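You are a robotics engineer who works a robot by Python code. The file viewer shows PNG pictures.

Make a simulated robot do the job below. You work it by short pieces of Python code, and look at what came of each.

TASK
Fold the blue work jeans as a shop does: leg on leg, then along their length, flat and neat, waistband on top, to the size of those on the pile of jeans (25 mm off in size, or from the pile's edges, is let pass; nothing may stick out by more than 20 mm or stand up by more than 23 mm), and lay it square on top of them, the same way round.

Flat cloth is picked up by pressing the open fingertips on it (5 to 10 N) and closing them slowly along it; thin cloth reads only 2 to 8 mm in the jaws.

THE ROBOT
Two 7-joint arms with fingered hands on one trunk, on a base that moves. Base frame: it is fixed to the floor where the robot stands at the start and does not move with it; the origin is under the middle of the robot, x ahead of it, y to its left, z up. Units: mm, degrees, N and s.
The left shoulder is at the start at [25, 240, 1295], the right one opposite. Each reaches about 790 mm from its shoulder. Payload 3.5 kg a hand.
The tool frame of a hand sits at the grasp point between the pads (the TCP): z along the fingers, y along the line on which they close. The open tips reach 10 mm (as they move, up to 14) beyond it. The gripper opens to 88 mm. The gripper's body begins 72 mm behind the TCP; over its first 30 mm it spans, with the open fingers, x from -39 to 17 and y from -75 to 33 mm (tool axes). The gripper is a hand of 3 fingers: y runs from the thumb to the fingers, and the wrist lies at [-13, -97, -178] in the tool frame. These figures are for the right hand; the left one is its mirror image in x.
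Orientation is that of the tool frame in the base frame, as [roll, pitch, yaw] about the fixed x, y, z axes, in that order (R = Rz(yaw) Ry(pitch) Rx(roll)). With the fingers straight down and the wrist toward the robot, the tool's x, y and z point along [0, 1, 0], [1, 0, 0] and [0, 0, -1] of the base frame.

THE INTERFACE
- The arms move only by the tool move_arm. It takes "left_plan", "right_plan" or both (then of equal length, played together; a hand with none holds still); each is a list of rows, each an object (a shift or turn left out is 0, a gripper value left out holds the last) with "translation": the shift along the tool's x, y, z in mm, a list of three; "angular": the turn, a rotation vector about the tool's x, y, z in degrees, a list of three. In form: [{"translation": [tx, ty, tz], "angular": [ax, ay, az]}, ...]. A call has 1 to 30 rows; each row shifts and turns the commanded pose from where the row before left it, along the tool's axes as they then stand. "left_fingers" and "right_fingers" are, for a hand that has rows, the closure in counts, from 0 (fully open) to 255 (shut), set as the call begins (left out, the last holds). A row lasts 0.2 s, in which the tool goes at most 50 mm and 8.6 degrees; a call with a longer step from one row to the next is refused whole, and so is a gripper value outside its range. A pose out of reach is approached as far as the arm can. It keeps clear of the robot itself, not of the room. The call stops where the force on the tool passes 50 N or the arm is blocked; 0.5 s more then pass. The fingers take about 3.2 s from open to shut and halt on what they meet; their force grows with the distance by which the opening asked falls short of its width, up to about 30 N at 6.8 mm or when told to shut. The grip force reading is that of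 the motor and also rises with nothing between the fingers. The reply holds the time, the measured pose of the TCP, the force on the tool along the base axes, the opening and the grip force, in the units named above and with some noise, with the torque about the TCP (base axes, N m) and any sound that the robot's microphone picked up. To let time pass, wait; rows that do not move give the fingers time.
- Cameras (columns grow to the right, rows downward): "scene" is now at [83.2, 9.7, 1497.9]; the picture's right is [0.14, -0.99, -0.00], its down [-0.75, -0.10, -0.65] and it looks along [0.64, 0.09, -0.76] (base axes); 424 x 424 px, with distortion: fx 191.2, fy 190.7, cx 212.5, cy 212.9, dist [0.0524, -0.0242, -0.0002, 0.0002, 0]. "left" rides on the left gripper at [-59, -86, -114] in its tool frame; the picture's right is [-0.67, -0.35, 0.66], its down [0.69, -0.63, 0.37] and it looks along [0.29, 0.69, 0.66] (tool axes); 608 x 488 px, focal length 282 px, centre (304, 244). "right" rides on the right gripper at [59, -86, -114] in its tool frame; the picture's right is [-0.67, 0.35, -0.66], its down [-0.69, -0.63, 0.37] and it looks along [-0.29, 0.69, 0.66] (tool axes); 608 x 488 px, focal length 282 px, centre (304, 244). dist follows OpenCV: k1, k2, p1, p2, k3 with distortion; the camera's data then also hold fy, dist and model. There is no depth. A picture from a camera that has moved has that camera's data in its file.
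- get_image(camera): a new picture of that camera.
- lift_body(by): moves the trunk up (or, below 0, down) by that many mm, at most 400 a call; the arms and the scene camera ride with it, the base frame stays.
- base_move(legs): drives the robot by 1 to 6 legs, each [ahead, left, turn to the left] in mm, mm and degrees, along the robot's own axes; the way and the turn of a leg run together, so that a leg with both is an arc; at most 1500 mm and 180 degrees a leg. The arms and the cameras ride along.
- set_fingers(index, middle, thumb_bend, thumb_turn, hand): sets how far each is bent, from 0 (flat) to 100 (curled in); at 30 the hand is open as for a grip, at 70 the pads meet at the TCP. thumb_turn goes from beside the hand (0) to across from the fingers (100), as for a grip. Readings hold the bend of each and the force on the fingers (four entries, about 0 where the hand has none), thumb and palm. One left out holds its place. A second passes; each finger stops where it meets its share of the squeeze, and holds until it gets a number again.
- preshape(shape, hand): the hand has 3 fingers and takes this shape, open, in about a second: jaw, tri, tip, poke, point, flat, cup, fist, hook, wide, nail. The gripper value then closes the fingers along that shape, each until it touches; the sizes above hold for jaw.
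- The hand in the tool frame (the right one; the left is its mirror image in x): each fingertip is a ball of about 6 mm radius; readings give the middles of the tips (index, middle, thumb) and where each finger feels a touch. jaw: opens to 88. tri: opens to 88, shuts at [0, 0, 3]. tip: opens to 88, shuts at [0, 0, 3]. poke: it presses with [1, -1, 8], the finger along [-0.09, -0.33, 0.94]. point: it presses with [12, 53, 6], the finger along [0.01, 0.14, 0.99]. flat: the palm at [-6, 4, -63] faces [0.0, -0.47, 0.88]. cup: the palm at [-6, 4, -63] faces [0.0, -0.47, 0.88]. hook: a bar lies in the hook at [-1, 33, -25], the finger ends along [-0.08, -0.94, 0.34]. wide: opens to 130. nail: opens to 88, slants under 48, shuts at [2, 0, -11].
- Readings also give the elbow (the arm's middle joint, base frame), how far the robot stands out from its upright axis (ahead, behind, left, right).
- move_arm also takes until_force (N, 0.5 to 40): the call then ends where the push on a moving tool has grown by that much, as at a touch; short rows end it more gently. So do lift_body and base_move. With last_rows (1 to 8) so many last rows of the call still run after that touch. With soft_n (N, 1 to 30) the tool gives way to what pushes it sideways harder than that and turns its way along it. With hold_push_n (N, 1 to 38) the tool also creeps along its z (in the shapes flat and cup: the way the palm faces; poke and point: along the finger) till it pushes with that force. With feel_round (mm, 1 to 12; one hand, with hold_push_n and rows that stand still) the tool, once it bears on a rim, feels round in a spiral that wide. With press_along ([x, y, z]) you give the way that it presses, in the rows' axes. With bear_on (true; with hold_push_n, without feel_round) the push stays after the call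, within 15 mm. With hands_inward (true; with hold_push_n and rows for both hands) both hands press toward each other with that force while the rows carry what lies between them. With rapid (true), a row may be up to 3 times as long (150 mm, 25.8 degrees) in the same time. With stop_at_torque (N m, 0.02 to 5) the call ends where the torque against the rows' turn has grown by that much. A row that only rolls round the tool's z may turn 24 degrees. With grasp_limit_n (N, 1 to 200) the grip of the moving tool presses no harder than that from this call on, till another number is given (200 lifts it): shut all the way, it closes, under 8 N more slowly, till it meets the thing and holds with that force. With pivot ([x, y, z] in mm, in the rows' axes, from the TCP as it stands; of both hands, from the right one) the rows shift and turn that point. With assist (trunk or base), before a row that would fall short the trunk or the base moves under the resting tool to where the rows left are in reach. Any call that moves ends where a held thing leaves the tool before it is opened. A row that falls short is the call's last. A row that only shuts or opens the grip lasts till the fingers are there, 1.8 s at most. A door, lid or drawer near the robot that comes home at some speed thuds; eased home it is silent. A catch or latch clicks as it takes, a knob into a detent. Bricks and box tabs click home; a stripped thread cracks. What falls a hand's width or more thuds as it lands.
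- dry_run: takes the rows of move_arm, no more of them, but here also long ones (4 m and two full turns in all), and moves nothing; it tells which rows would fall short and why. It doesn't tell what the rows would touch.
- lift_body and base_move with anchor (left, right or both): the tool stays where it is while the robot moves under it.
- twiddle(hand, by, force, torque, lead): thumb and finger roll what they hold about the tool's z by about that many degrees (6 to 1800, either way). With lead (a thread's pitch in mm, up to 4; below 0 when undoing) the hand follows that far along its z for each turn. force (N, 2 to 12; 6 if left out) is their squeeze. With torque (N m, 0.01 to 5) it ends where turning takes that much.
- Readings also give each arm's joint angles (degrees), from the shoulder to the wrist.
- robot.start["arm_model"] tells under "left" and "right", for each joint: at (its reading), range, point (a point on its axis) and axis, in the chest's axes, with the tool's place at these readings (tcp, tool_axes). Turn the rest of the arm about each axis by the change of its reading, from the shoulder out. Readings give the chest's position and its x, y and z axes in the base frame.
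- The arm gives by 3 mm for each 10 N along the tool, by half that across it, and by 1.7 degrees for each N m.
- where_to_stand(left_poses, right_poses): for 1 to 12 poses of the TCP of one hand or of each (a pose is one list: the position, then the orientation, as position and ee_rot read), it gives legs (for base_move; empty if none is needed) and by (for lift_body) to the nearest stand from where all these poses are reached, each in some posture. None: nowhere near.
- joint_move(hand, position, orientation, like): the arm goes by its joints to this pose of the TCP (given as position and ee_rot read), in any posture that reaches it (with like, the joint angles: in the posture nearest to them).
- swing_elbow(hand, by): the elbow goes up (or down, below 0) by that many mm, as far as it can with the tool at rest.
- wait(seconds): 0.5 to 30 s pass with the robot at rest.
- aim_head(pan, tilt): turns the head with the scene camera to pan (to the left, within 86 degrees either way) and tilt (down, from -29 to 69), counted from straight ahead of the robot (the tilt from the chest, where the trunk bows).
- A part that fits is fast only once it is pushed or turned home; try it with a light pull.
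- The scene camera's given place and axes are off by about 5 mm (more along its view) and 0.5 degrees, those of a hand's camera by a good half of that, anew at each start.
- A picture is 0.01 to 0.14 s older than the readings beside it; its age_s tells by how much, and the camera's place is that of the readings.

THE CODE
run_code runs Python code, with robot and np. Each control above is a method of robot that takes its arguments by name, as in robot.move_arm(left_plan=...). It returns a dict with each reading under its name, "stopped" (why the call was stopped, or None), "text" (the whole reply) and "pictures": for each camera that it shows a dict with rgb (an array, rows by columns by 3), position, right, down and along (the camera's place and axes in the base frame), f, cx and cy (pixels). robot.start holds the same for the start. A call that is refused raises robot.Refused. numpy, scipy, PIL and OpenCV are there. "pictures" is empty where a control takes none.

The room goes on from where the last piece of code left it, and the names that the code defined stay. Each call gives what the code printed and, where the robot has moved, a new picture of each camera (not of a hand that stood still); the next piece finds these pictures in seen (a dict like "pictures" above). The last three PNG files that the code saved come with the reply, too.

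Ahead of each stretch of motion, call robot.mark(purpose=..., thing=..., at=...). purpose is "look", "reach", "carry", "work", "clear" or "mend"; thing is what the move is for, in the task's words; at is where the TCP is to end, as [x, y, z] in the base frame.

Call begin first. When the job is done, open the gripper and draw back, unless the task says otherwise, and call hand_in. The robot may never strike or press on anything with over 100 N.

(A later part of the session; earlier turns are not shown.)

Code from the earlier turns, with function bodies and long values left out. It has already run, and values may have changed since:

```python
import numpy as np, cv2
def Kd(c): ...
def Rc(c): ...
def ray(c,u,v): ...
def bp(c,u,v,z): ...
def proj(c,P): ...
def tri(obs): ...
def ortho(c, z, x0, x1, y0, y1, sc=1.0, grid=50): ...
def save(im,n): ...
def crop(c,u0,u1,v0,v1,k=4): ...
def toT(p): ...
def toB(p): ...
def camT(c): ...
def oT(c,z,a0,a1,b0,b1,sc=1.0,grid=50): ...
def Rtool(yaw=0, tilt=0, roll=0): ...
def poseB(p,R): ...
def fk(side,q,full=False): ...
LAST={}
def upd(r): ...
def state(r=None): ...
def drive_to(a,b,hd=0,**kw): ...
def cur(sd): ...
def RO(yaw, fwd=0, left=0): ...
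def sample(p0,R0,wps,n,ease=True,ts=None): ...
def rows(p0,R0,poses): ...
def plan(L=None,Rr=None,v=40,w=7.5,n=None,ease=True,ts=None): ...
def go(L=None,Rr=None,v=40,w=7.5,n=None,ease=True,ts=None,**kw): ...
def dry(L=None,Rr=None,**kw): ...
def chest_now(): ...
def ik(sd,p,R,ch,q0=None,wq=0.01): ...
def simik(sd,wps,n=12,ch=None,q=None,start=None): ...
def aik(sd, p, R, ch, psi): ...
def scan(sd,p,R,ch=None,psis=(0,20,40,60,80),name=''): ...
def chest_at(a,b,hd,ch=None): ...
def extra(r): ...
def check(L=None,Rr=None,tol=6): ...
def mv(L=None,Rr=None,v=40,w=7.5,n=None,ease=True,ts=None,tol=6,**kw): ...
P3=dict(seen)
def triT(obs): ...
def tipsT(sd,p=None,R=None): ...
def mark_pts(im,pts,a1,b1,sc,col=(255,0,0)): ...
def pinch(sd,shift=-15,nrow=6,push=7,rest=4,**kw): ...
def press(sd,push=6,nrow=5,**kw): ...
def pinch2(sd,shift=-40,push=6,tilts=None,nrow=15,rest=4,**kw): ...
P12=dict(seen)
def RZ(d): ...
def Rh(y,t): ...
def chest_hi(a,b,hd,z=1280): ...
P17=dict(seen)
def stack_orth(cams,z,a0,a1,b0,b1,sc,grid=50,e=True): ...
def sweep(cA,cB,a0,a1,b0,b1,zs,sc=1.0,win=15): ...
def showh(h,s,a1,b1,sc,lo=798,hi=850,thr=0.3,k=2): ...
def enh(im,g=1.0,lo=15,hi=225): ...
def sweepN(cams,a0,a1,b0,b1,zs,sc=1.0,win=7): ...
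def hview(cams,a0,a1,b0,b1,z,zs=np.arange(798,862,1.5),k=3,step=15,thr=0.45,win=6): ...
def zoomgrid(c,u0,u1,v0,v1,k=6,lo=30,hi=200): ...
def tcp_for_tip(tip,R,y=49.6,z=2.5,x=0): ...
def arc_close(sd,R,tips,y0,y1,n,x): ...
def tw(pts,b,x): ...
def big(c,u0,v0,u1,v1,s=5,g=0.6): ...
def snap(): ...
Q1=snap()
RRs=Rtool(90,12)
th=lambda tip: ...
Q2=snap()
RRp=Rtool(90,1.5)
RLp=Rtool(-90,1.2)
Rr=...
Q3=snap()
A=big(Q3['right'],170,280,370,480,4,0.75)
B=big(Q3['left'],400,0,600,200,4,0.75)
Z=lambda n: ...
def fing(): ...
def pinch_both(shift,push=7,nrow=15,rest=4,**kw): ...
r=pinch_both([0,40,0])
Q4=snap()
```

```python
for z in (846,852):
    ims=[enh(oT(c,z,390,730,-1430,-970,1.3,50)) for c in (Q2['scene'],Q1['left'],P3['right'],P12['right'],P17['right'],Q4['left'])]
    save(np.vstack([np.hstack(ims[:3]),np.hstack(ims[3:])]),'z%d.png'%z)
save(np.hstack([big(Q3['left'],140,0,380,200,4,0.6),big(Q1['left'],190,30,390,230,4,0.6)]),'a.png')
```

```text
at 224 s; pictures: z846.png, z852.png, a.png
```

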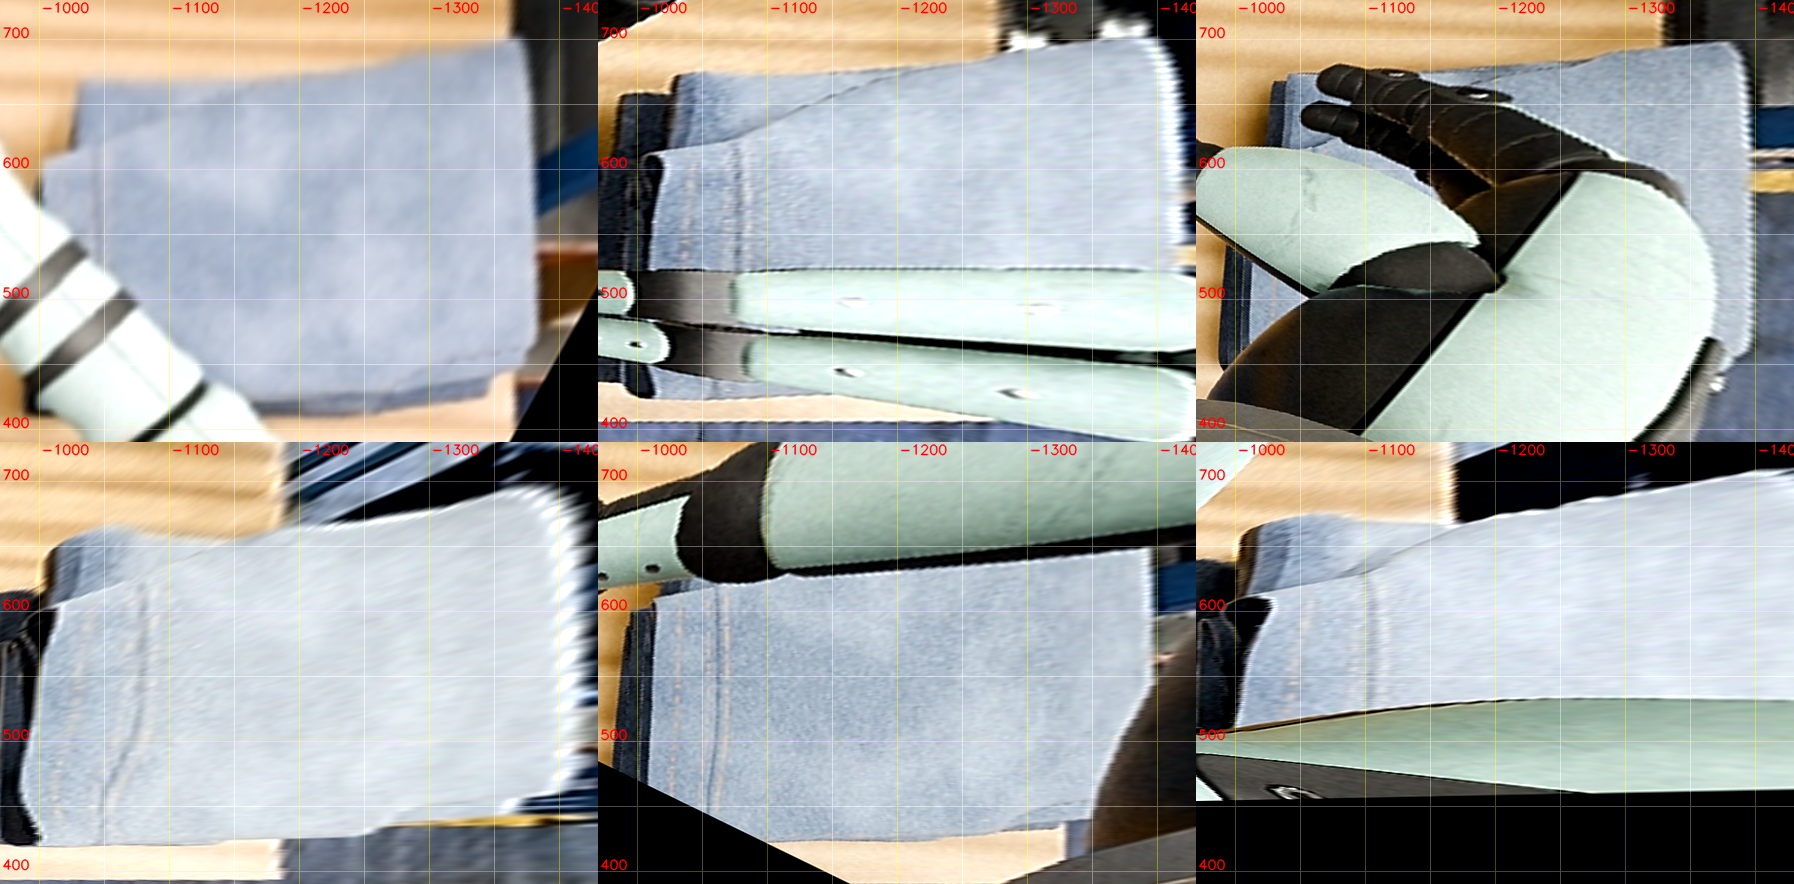

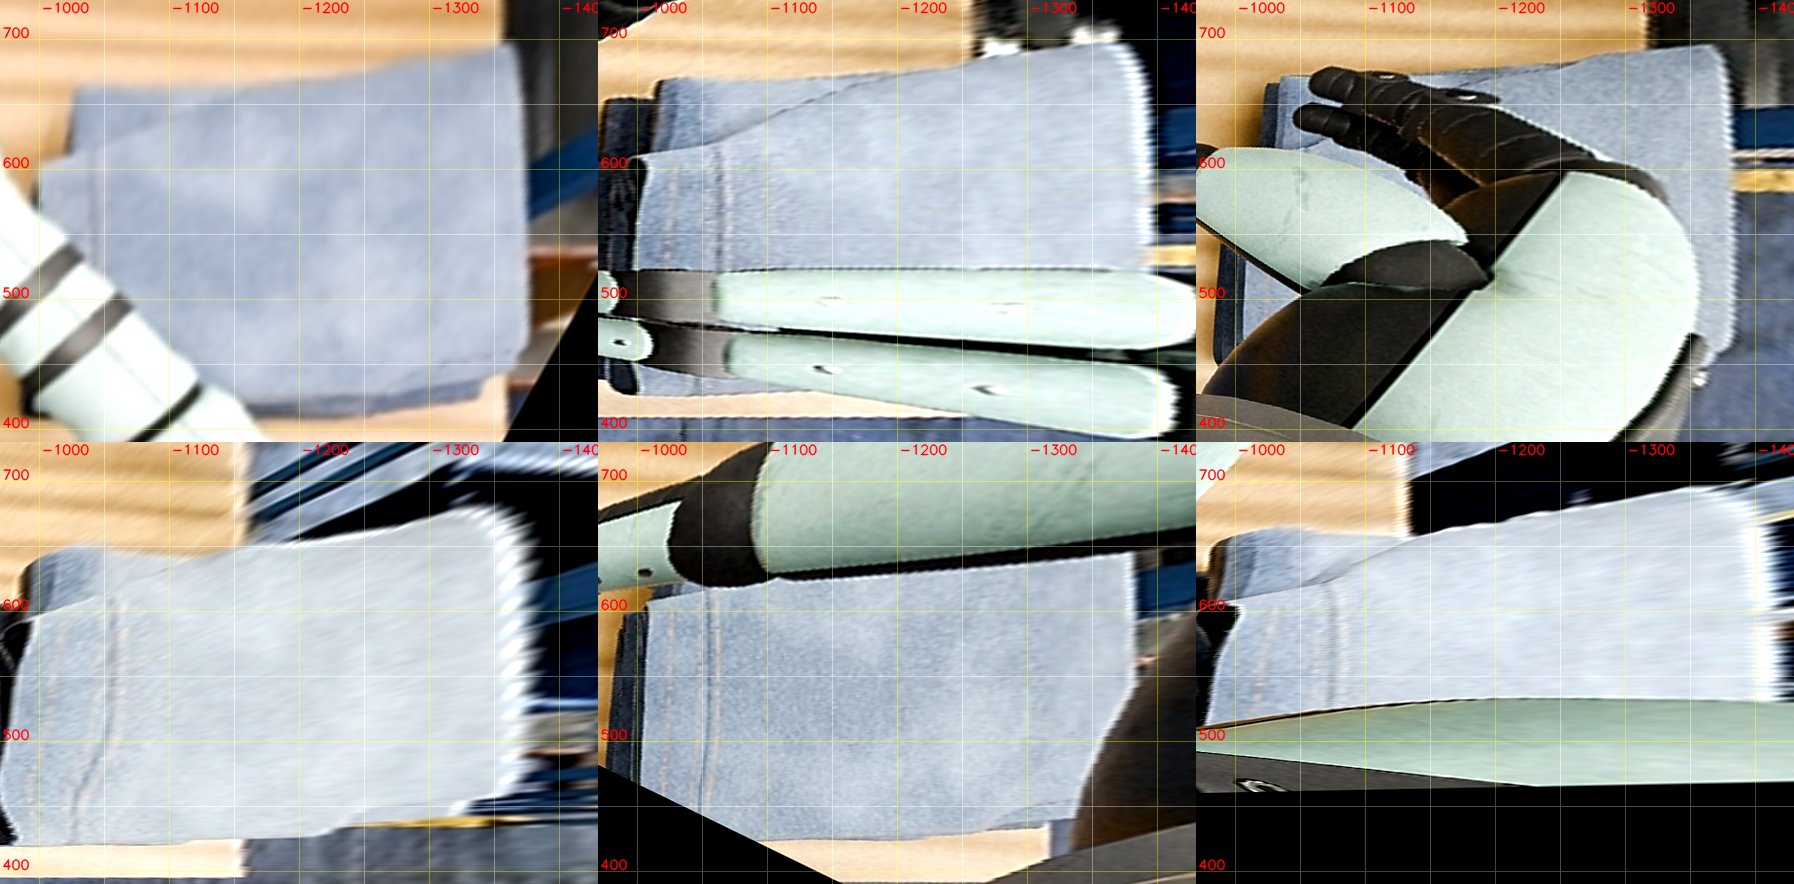

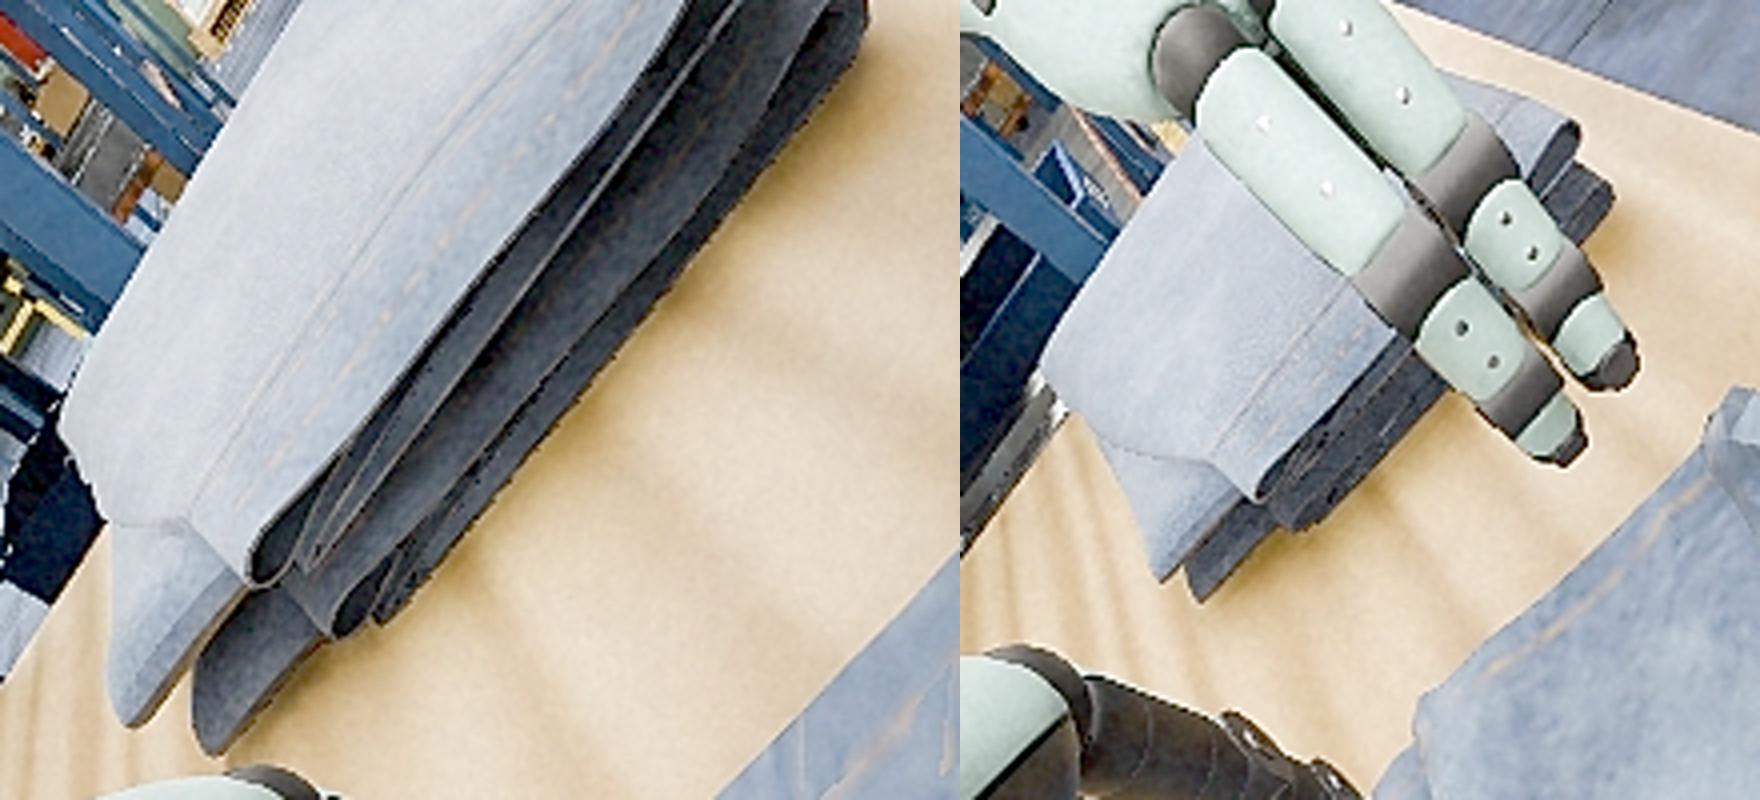

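```python
robot.mark(purpose='work',thing='fold the hems of the blue work jeans over',at=[float(x) for x in toB([548,-330,835])])
pL,RL_=cur('left'); pR,RR_=cur('right')
def both(offs,RLs=None,RRs_=None):
    pL,RL_=cur('left'); pR,RR_=cur('right')
    return ([(pL+np.array(o,float),RLs[i] if RLs else RL_) for i,o in enumerate(offs)],[(pR+np.array(o,float),RRs_[i] if RRs_ else RR_) for i,o in enumerate(offs)])
L,Rr=both([[0,4,30],[1,30,100],[2,90,163]])
mv(L,Rr,v=22); fing()
Q5=snap()
save(np.hstack([enh(Q5['left']['rgb']),enh(Q5['right']['rgb'])]),'a.png')
```

```text
left T [ 594.2 -677.4  976.2] y [ 0.   -1.    0.01] z [-0.   -0.01 -1.  ] F [-0.4 -0.9 -1.5] open 5.1 grip 30.2 q [50.0, 33.3, -47.5, 92.0, 103.6, -81.7, -14.7] elb [ 418. -363. 1125.]
right T [ 496.8 -674.9  974.5] y [0.   1.   0.03] z [-0.    0.03 -1.  ] F [ 0.5 -0.9 -2.8] open 0.0 grip 29.7 q [40.7, 23.4, -47.6, 109.3, 86.7, -88.4, 6.6] elb [  392. -1027.  1069.]
t 226.7 base T [ 150.4 -713.3] 0.5 chest T [ 134.8 -714.7 1274.3] chest z ax [0.034 0.    0.999] out [510.0, 260.0, 420.0, 380.0] trunk [-349.0, 105.0] stopped None
left [65.0, 66.0, 69.0, 100.0] [0.0, 0.0, 0.0, 0.0, 0.0, 0.0] [[587.8, -688.8, 971.5], [604.0, -688.8, 973.8], [593.1, -672.2, 974.6]]
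right [73.0, 73.0, 60.0, 100.0] [0.0, 0.0, 0.1, 0.0, 0.0, 0.0] [[490.9, -678.6, 974.5], [505.1, -678.6, 972.2], [497.0, -695.5, 971.6]]
at 227 s; pictures: scene, right, left, a.png
```

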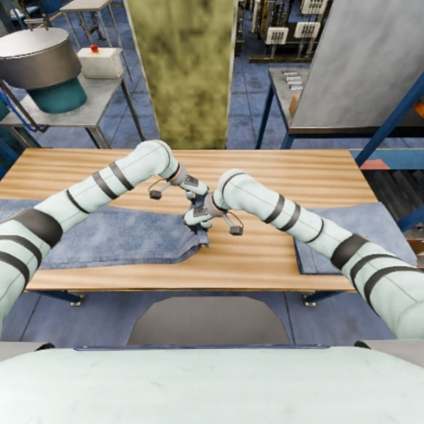

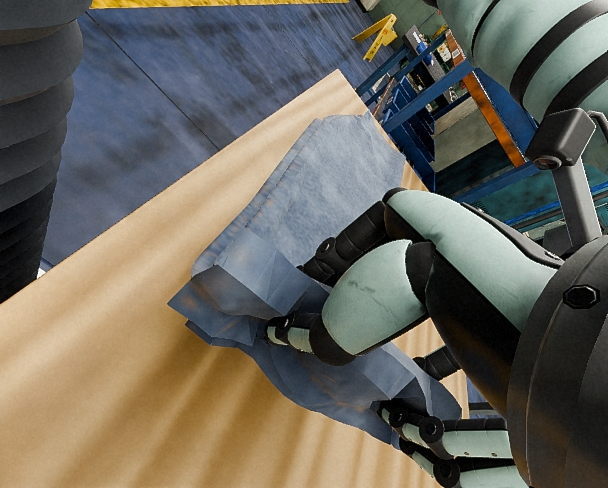

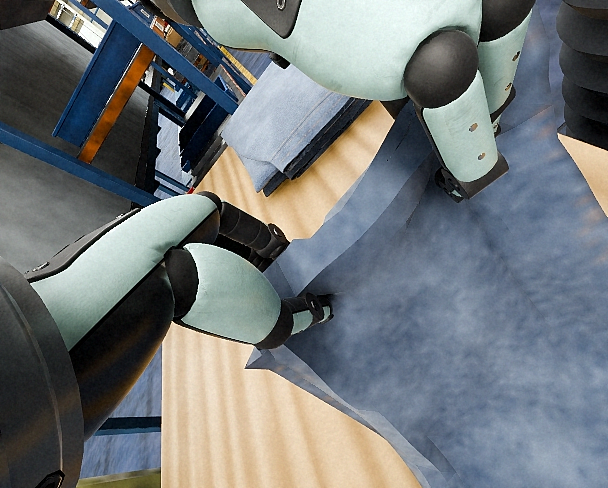

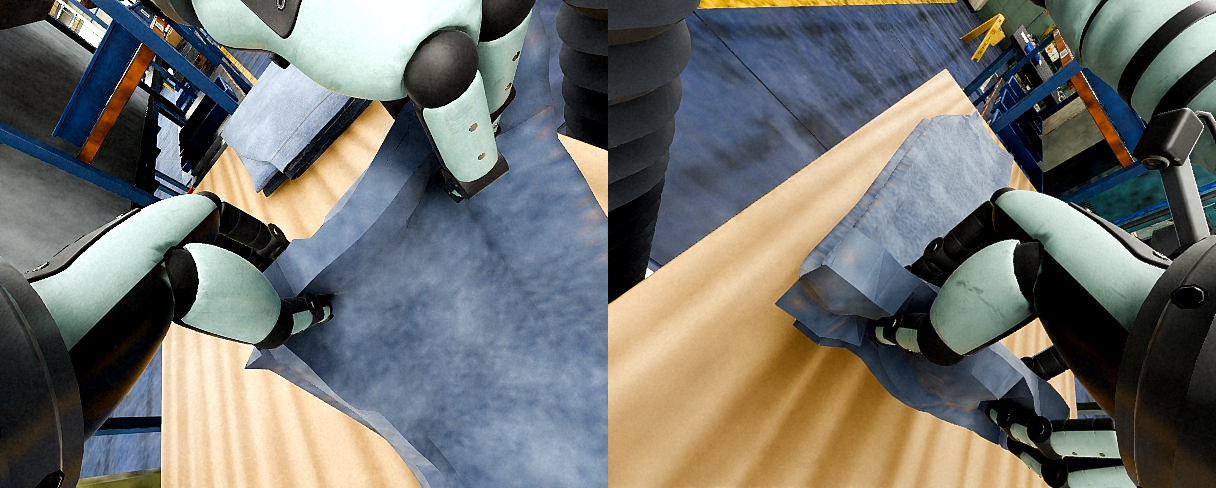

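```python
r=drive_to(152,-713+280,0.3); extra(r); state(); fing()
Q6=snap()
save(np.hstack([enh(Q6['left']['rgb']),enh(Q6['right']['rgb'])]),'a.png')
save(enh(oT(Q6['scene'],808,330,900,-1100,260,1.0,50)),'b.png')
```

```text
left T [ 595.9 -399.4  976.3] y [-0.01 -1.    0.01] z [-0.   -0.01 -1.  ] F [-0.4 -0.2 -0.3] open 5.1 grip 30.3 q [50.1, 33.2, -47.5, 91.9, 103.6, -81.6, -14.8] elb [ 422.  -81. 1125.]
right T [ 497.9 -396.7  974.9] y [0.01 1.   0.03] z [-0.    0.03 -1.  ] F [-0.7 -0.9 -0.4] open 0.0 grip 30.1 q [40.6, 23.6, -47.6, 109.5, 86.7, -88.4, 6.8] elb [ 392. -745. 1069.]
t 228.8 base T [ 154.3 -430.6] 0.2 chest T [ 136.4 -434.9 1274.3] chest z ax [ 0.034 -0.003  0.999] out [510.0, 260.0, 420.0, 380.0] trunk [-349.0, 105.0] stopped None
left [65.0, 66.0, 69.0, 100.0] [0.0, 0.0, 0.1, 0.1, 0.1, 0.1] [[589.6, -410.7, 971.6], [605.7, -410.9, 973.9], [594.9, -394.3, 974.7]]
right [73.0, 73.0, 60.0, 100.0] [0.0, 0.0, 0.0, 0.1, 0.0, 0.1] [[492.0, -400.3, 974.9], [506.2, -400.4, 972.6], [497.9, -417.3, 971.9]]
at 229 s; pictures: scene, right, left, a.png, b.png
```

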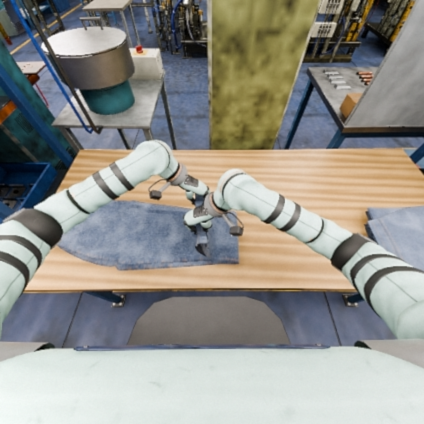

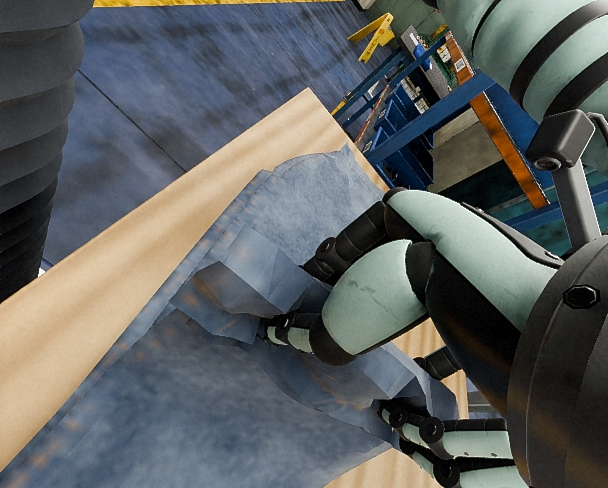

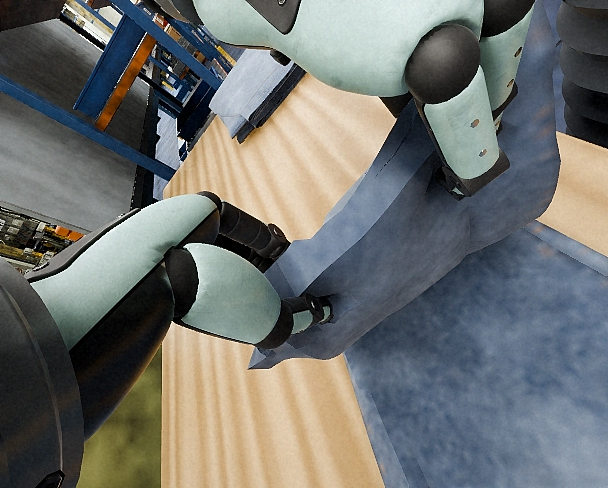

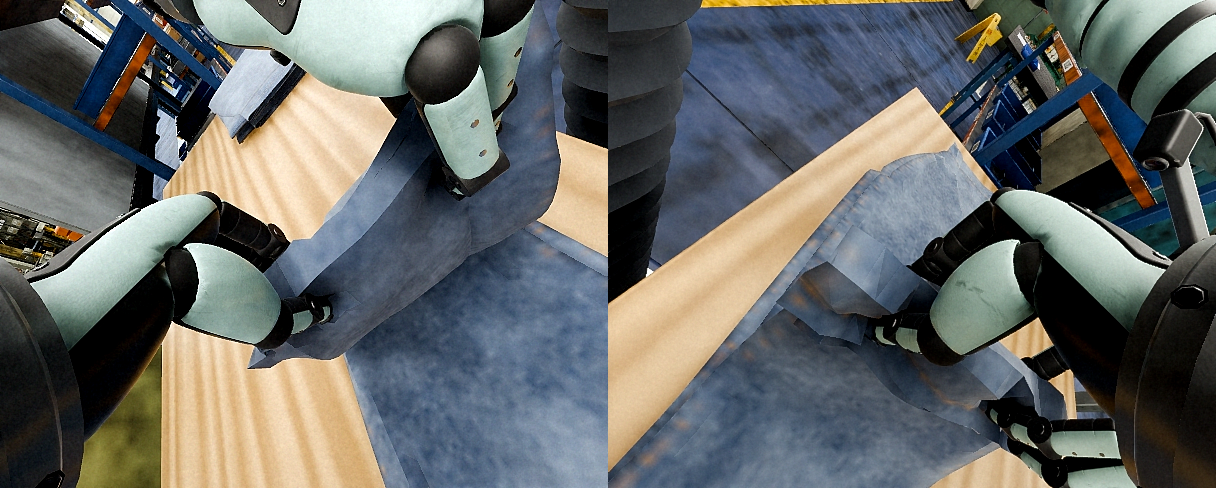

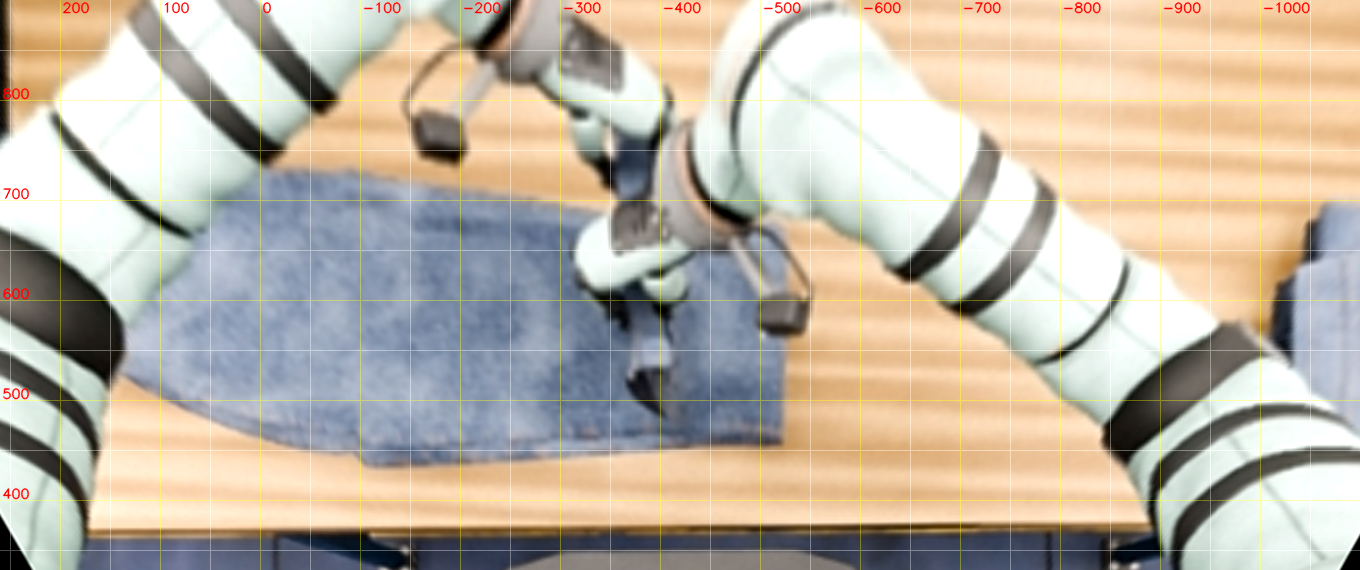

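```python
L,Rr=both([[2,42,-42],[3,68,-100],[4,80,-140]])
mv(L,Rr,v=22); fing()
Q7=snap()
save(np.hstack([enh(Q7['left']['rgb']),enh(Q7['right']['rgb'])]),'a.png')
save(enh(oT(Q7['scene'],815,330,900,-900,260,1.0,50)),'b.png')
```

```text
left T [ 599.4 -316.7  836.6] y [-0.01 -1.    0.01] z [-0.   -0.01 -1.  ] F [-1.1  0.9  2.2] open 5.1 grip 30.4 q [36.7, 31.7, -44.5, 74.8, 101.6, -74.1, -44.0] elb [ 371.  -71. 1073.]
right T [ 501.4 -314.1  835.1] y [0.01 1.   0.02] z [-0.    0.02 -1.  ] F [ 1.4 -0.9  2.8] open 0.0 grip 30.4 q [35.3, 5.9, -54.4, 78.4, 69.8, -68.5, -15.6] elb [ 360. -659. 1030.]
t 231.9 base T [ 154.2 -430.8] 0.2 chest T [ 135.5 -430.4 1274.2] chest z ax [0.033 0.001 1.   ] out [520.0, 260.0, 440.0, 310.0] trunk [-349.0, 105.0] stopped None
left [65.0, 66.0, 69.0, 100.0] [0.0, 0.0, 0.1, 0.0, 0.0, 0.0] [[593.0, -328.0, 831.9], [609.1, -328.2, 834.3], [598.3, -311.5, 835.0]]
right [73.0, 73.0, 60.0, 100.0] [0.0, 0.1, 0.0, 0.1, 0.0, 0.1] [[495.5, -317.8, 835.1], [509.7, -317.9, 832.8], [501.5, -334.8, 832.2]]
at 232 s; pictures: scene, right, left, a.png, b.png
```

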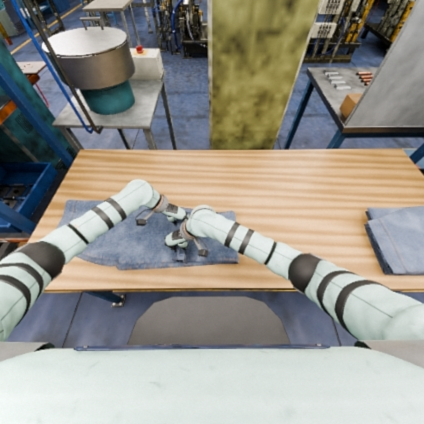

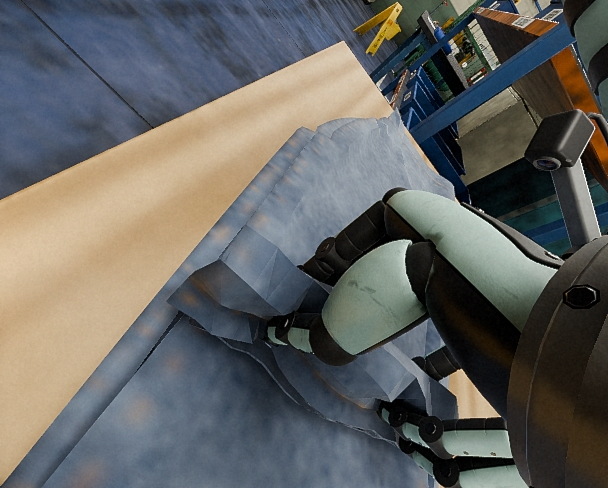

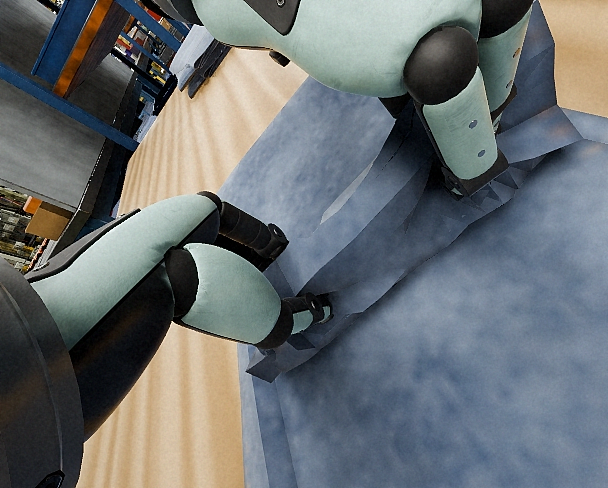

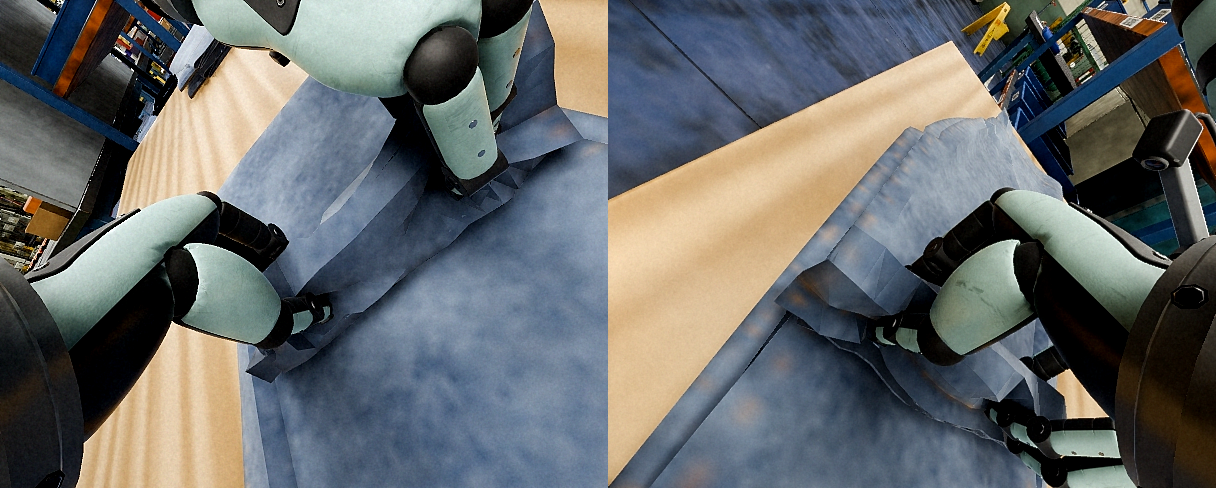

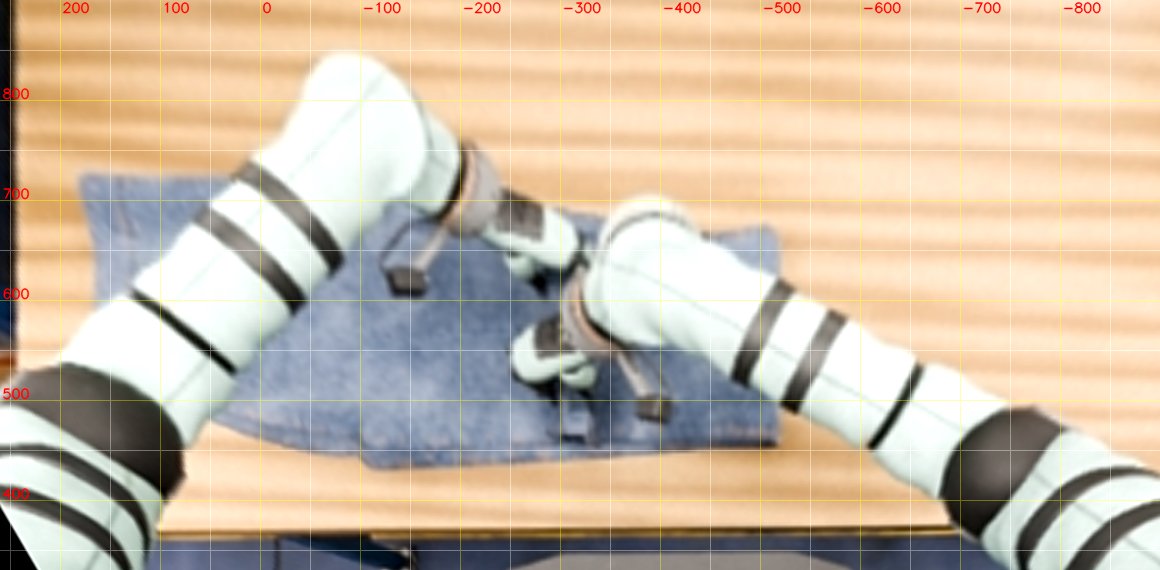

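```python
robot.mark(purpose='clear',thing='hems of the blue work jeans',at=[float(x) for x in toB([550,-272,836])])
L,Rr=both([[0,44,0]])
mv(L,Rr,n=14,ease=False,left_fingers=0,right_fingers=0); fing()
Q8=snap()
save(np.hstack([enh(Q8['left']['rgb']),enh(Q8['right']['rgb'])]),'a.png')
```

```text
left T [ 599.6 -273.4  835.5] y [-0.   -1.    0.01] z [-0.   -0.01 -1.  ] F [ 1.3 -0.1  0.7] open 81.0 grip 0.1 q [34.7, 35.9, -42.2, 74.9, 105.6, -76.0, -48.4] elb [ 361.  -50. 1077.]
right T [ 502.  -270.2  834.7] y [0.01 1.   0.02] z [-0.    0.02 -1.  ] F [-0.1 -0.4 -1. ] open 82.2 grip 0.0 q [38.7, -1.3, -55.2, 69.6, 67.7, -65.7, -15.8] elb [ 366. -618. 1040.]
t 235.7 base T [ 154.2 -430.8] 0.2 chest T [ 136.  -429.9 1274.2] chest z ax [0.033 0.001 0.999] out [520.0, 260.0, 460.0, 300.0] trunk [-349.0, 105.0] stopped None
left [31.0, 30.0, 35.0, 97.0] [0.0, 0.0, 0.0, 0.1, 0.0, 0.1] [[594.1, -322.7, 832.8], [607.8, -324.3, 832.5], [599.2, -223.0, 833.7]]
right [30.0, 30.0, 35.0, 97.0] [0.1, 0.0, 0.0, 0.1, 0.0, 0.0] [[497.3, -220.0, 833.9], [511.2, -220.3, 832.5], [501.4, -320.9, 832.5]]
at 236 s; pictures: scene, right, left, a.png
```

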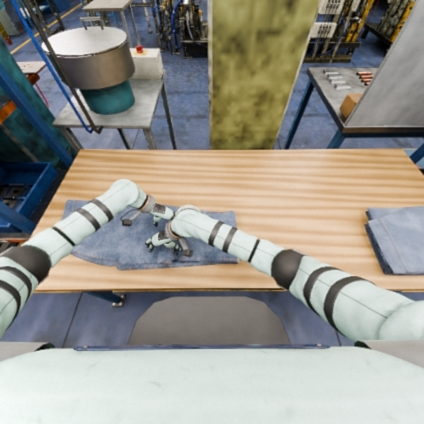

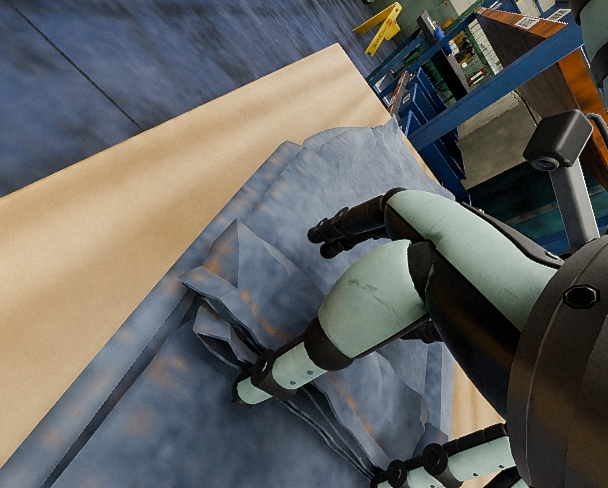

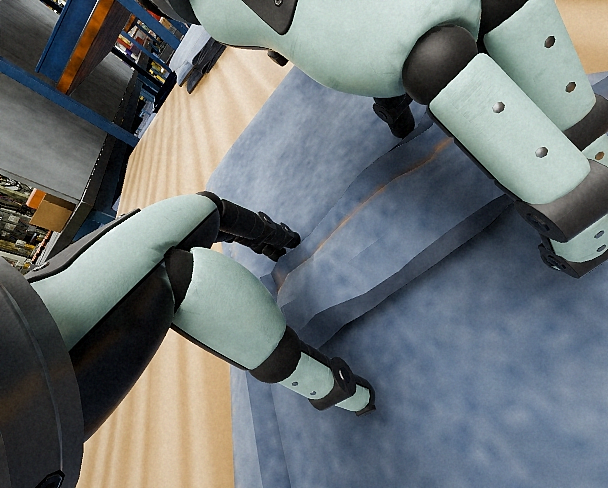

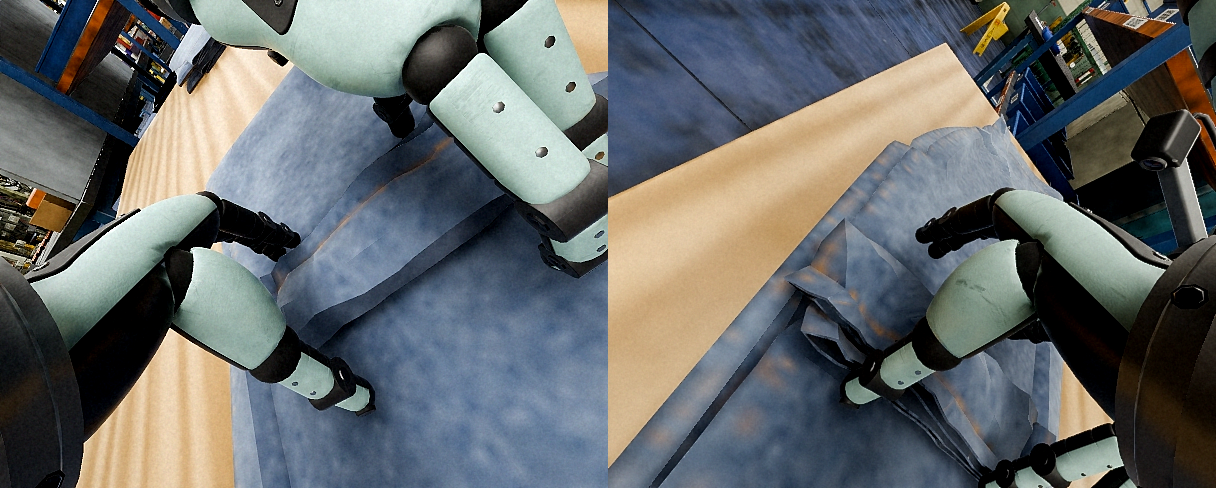

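```python
for z in (820,840):
    save(np.hstack([enh(oT(Q8[k],z,420,680,-400,-180,3,20)) for k in ('right','left')]),'z%d.png'%z)
save(np.hstack([big(Q8['right'],150,200,450,488,3,0.7),big(Q8['left'],230,90,530,378,3,0.7)]),'a.png')
```

```text
at 236 s; pictures: z820.png, z840.png, a.png
```

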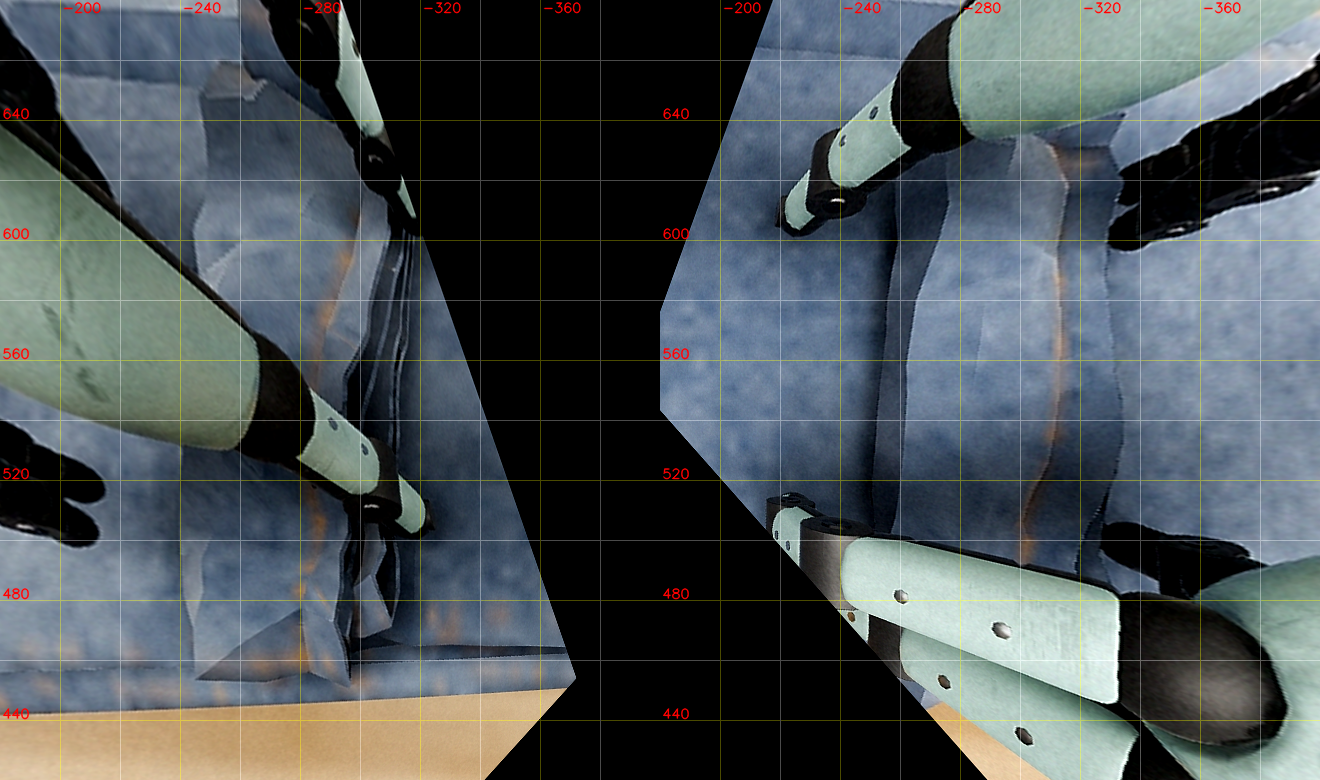

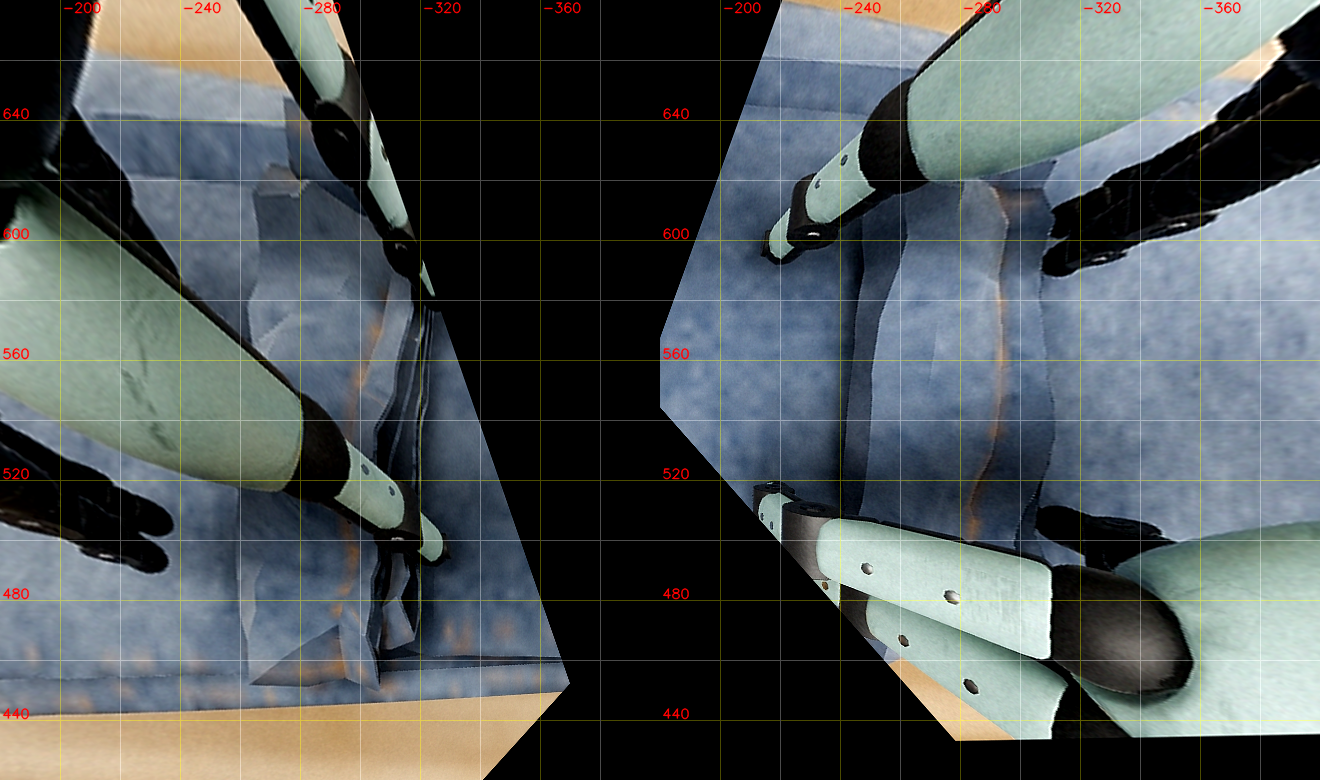

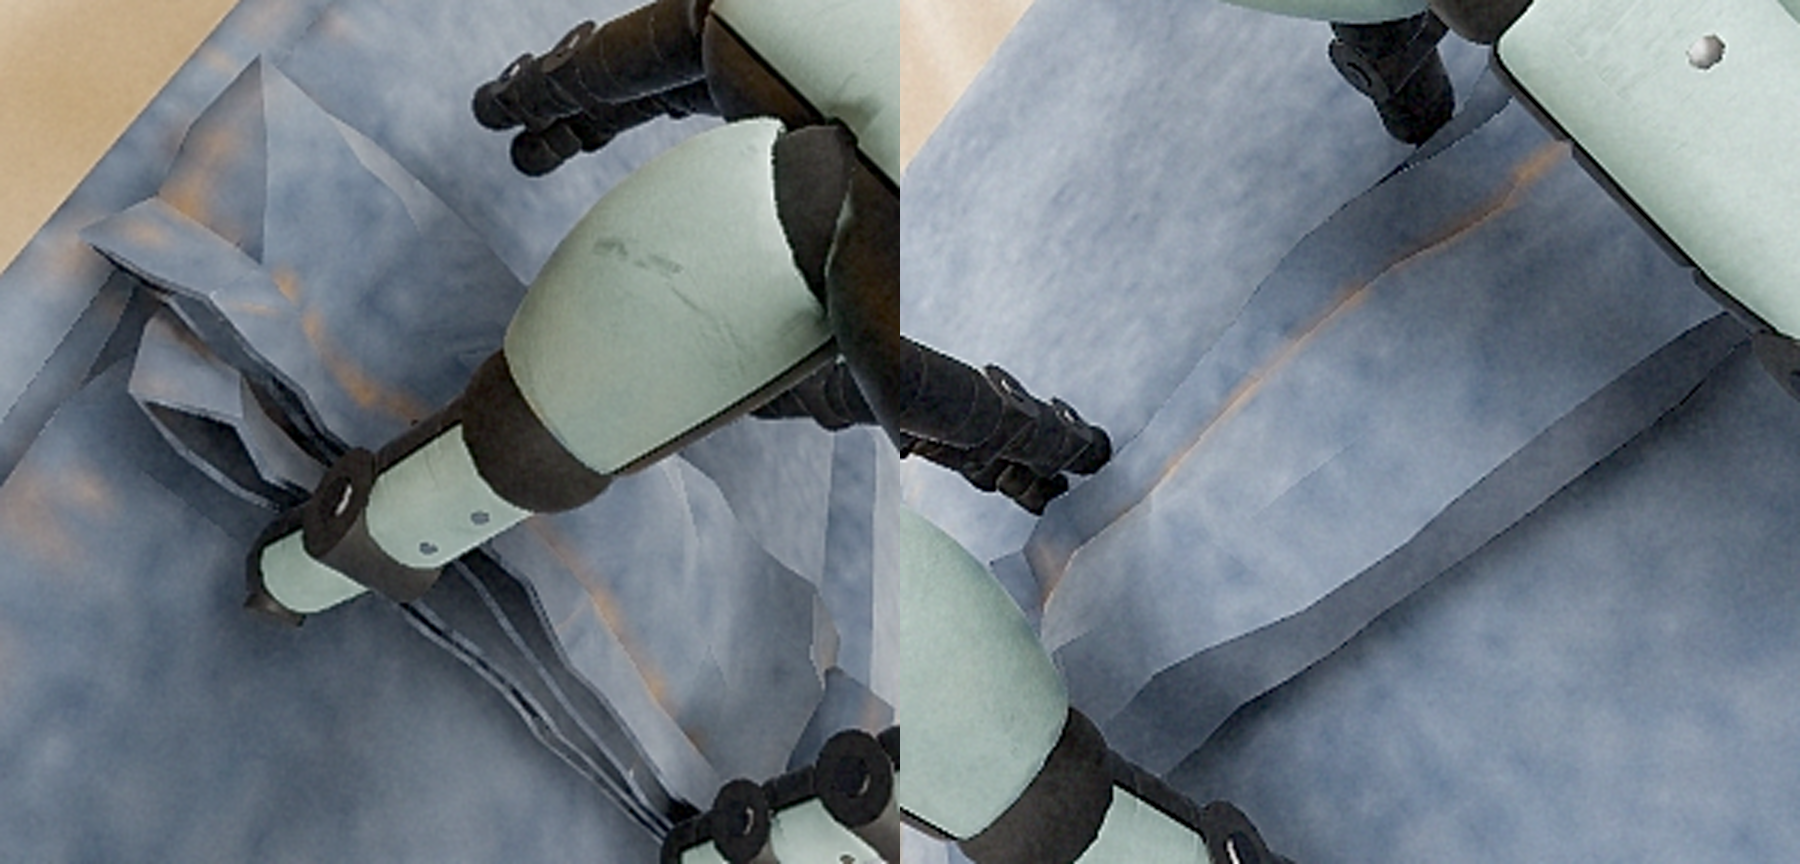

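```python
robot.mark(purpose='work',thing='rake the hems of the blue work jeans flat',at=[float(x) for x in toB([550,-120,845])])
r=drive_to(152,-200,0.2,anchor='both'); extra(r); state(); fing()
Q9=snap()
save(np.hstack([enh(Q9['left']['rgb']),enh(Q9['right']['rgb'])]),'a.png')
```

```text
left T [ 600.4 -286.5  835.3] y [-0.01 -1.    0.01] z [-0.   -0.01 -1.  ] F [ 1.1 -0.2 -0.7] open 81.0 grip 0.1 q [48.4, 6.6, -51.5, 55.9, 88.5, -65.7, -35.6] elb [ 412.    9. 1078.]
right T [ 502.8 -282.4  834.8] y [0.02 1.   0.03] z [-0.    0.03 -1.  ] F [ 0.3 -0.7  0.4] open 82.2 grip 0.0 q [24.1, 33.2, -45.9, 97.9, 86.1, -71.3, -28.1] elb [ 311. -586. 1040.]
t 241.1 base T [ 154.3 -206.7] -0.2 chest T [ 135.2 -209.5 1274.1] chest z ax [ 0.033 -0.001  0.999] out [520.0, 260.0, 300.0, 450.0] trunk [-349.0, 106.0] stopped None
left [31.0, 30.0, 35.0, 97.0] [0.0, 0.1, 0.1, 0.0, 0.1, 0.0] [[594.4, -335.8, 832.6], [608.1, -337.4, 832.2], [600.3, -236.0, 833.5]]
right [30.0, 30.0, 35.0, 97.0] [0.0, 0.0, 0.0, 0.1, 0.1, 0.1] [[498.4, -232.1, 834.2], [512.3, -232.5, 832.8], [502.0, -333.1, 832.4]]
at 241 s; pictures: scene, right, left, a.png
```

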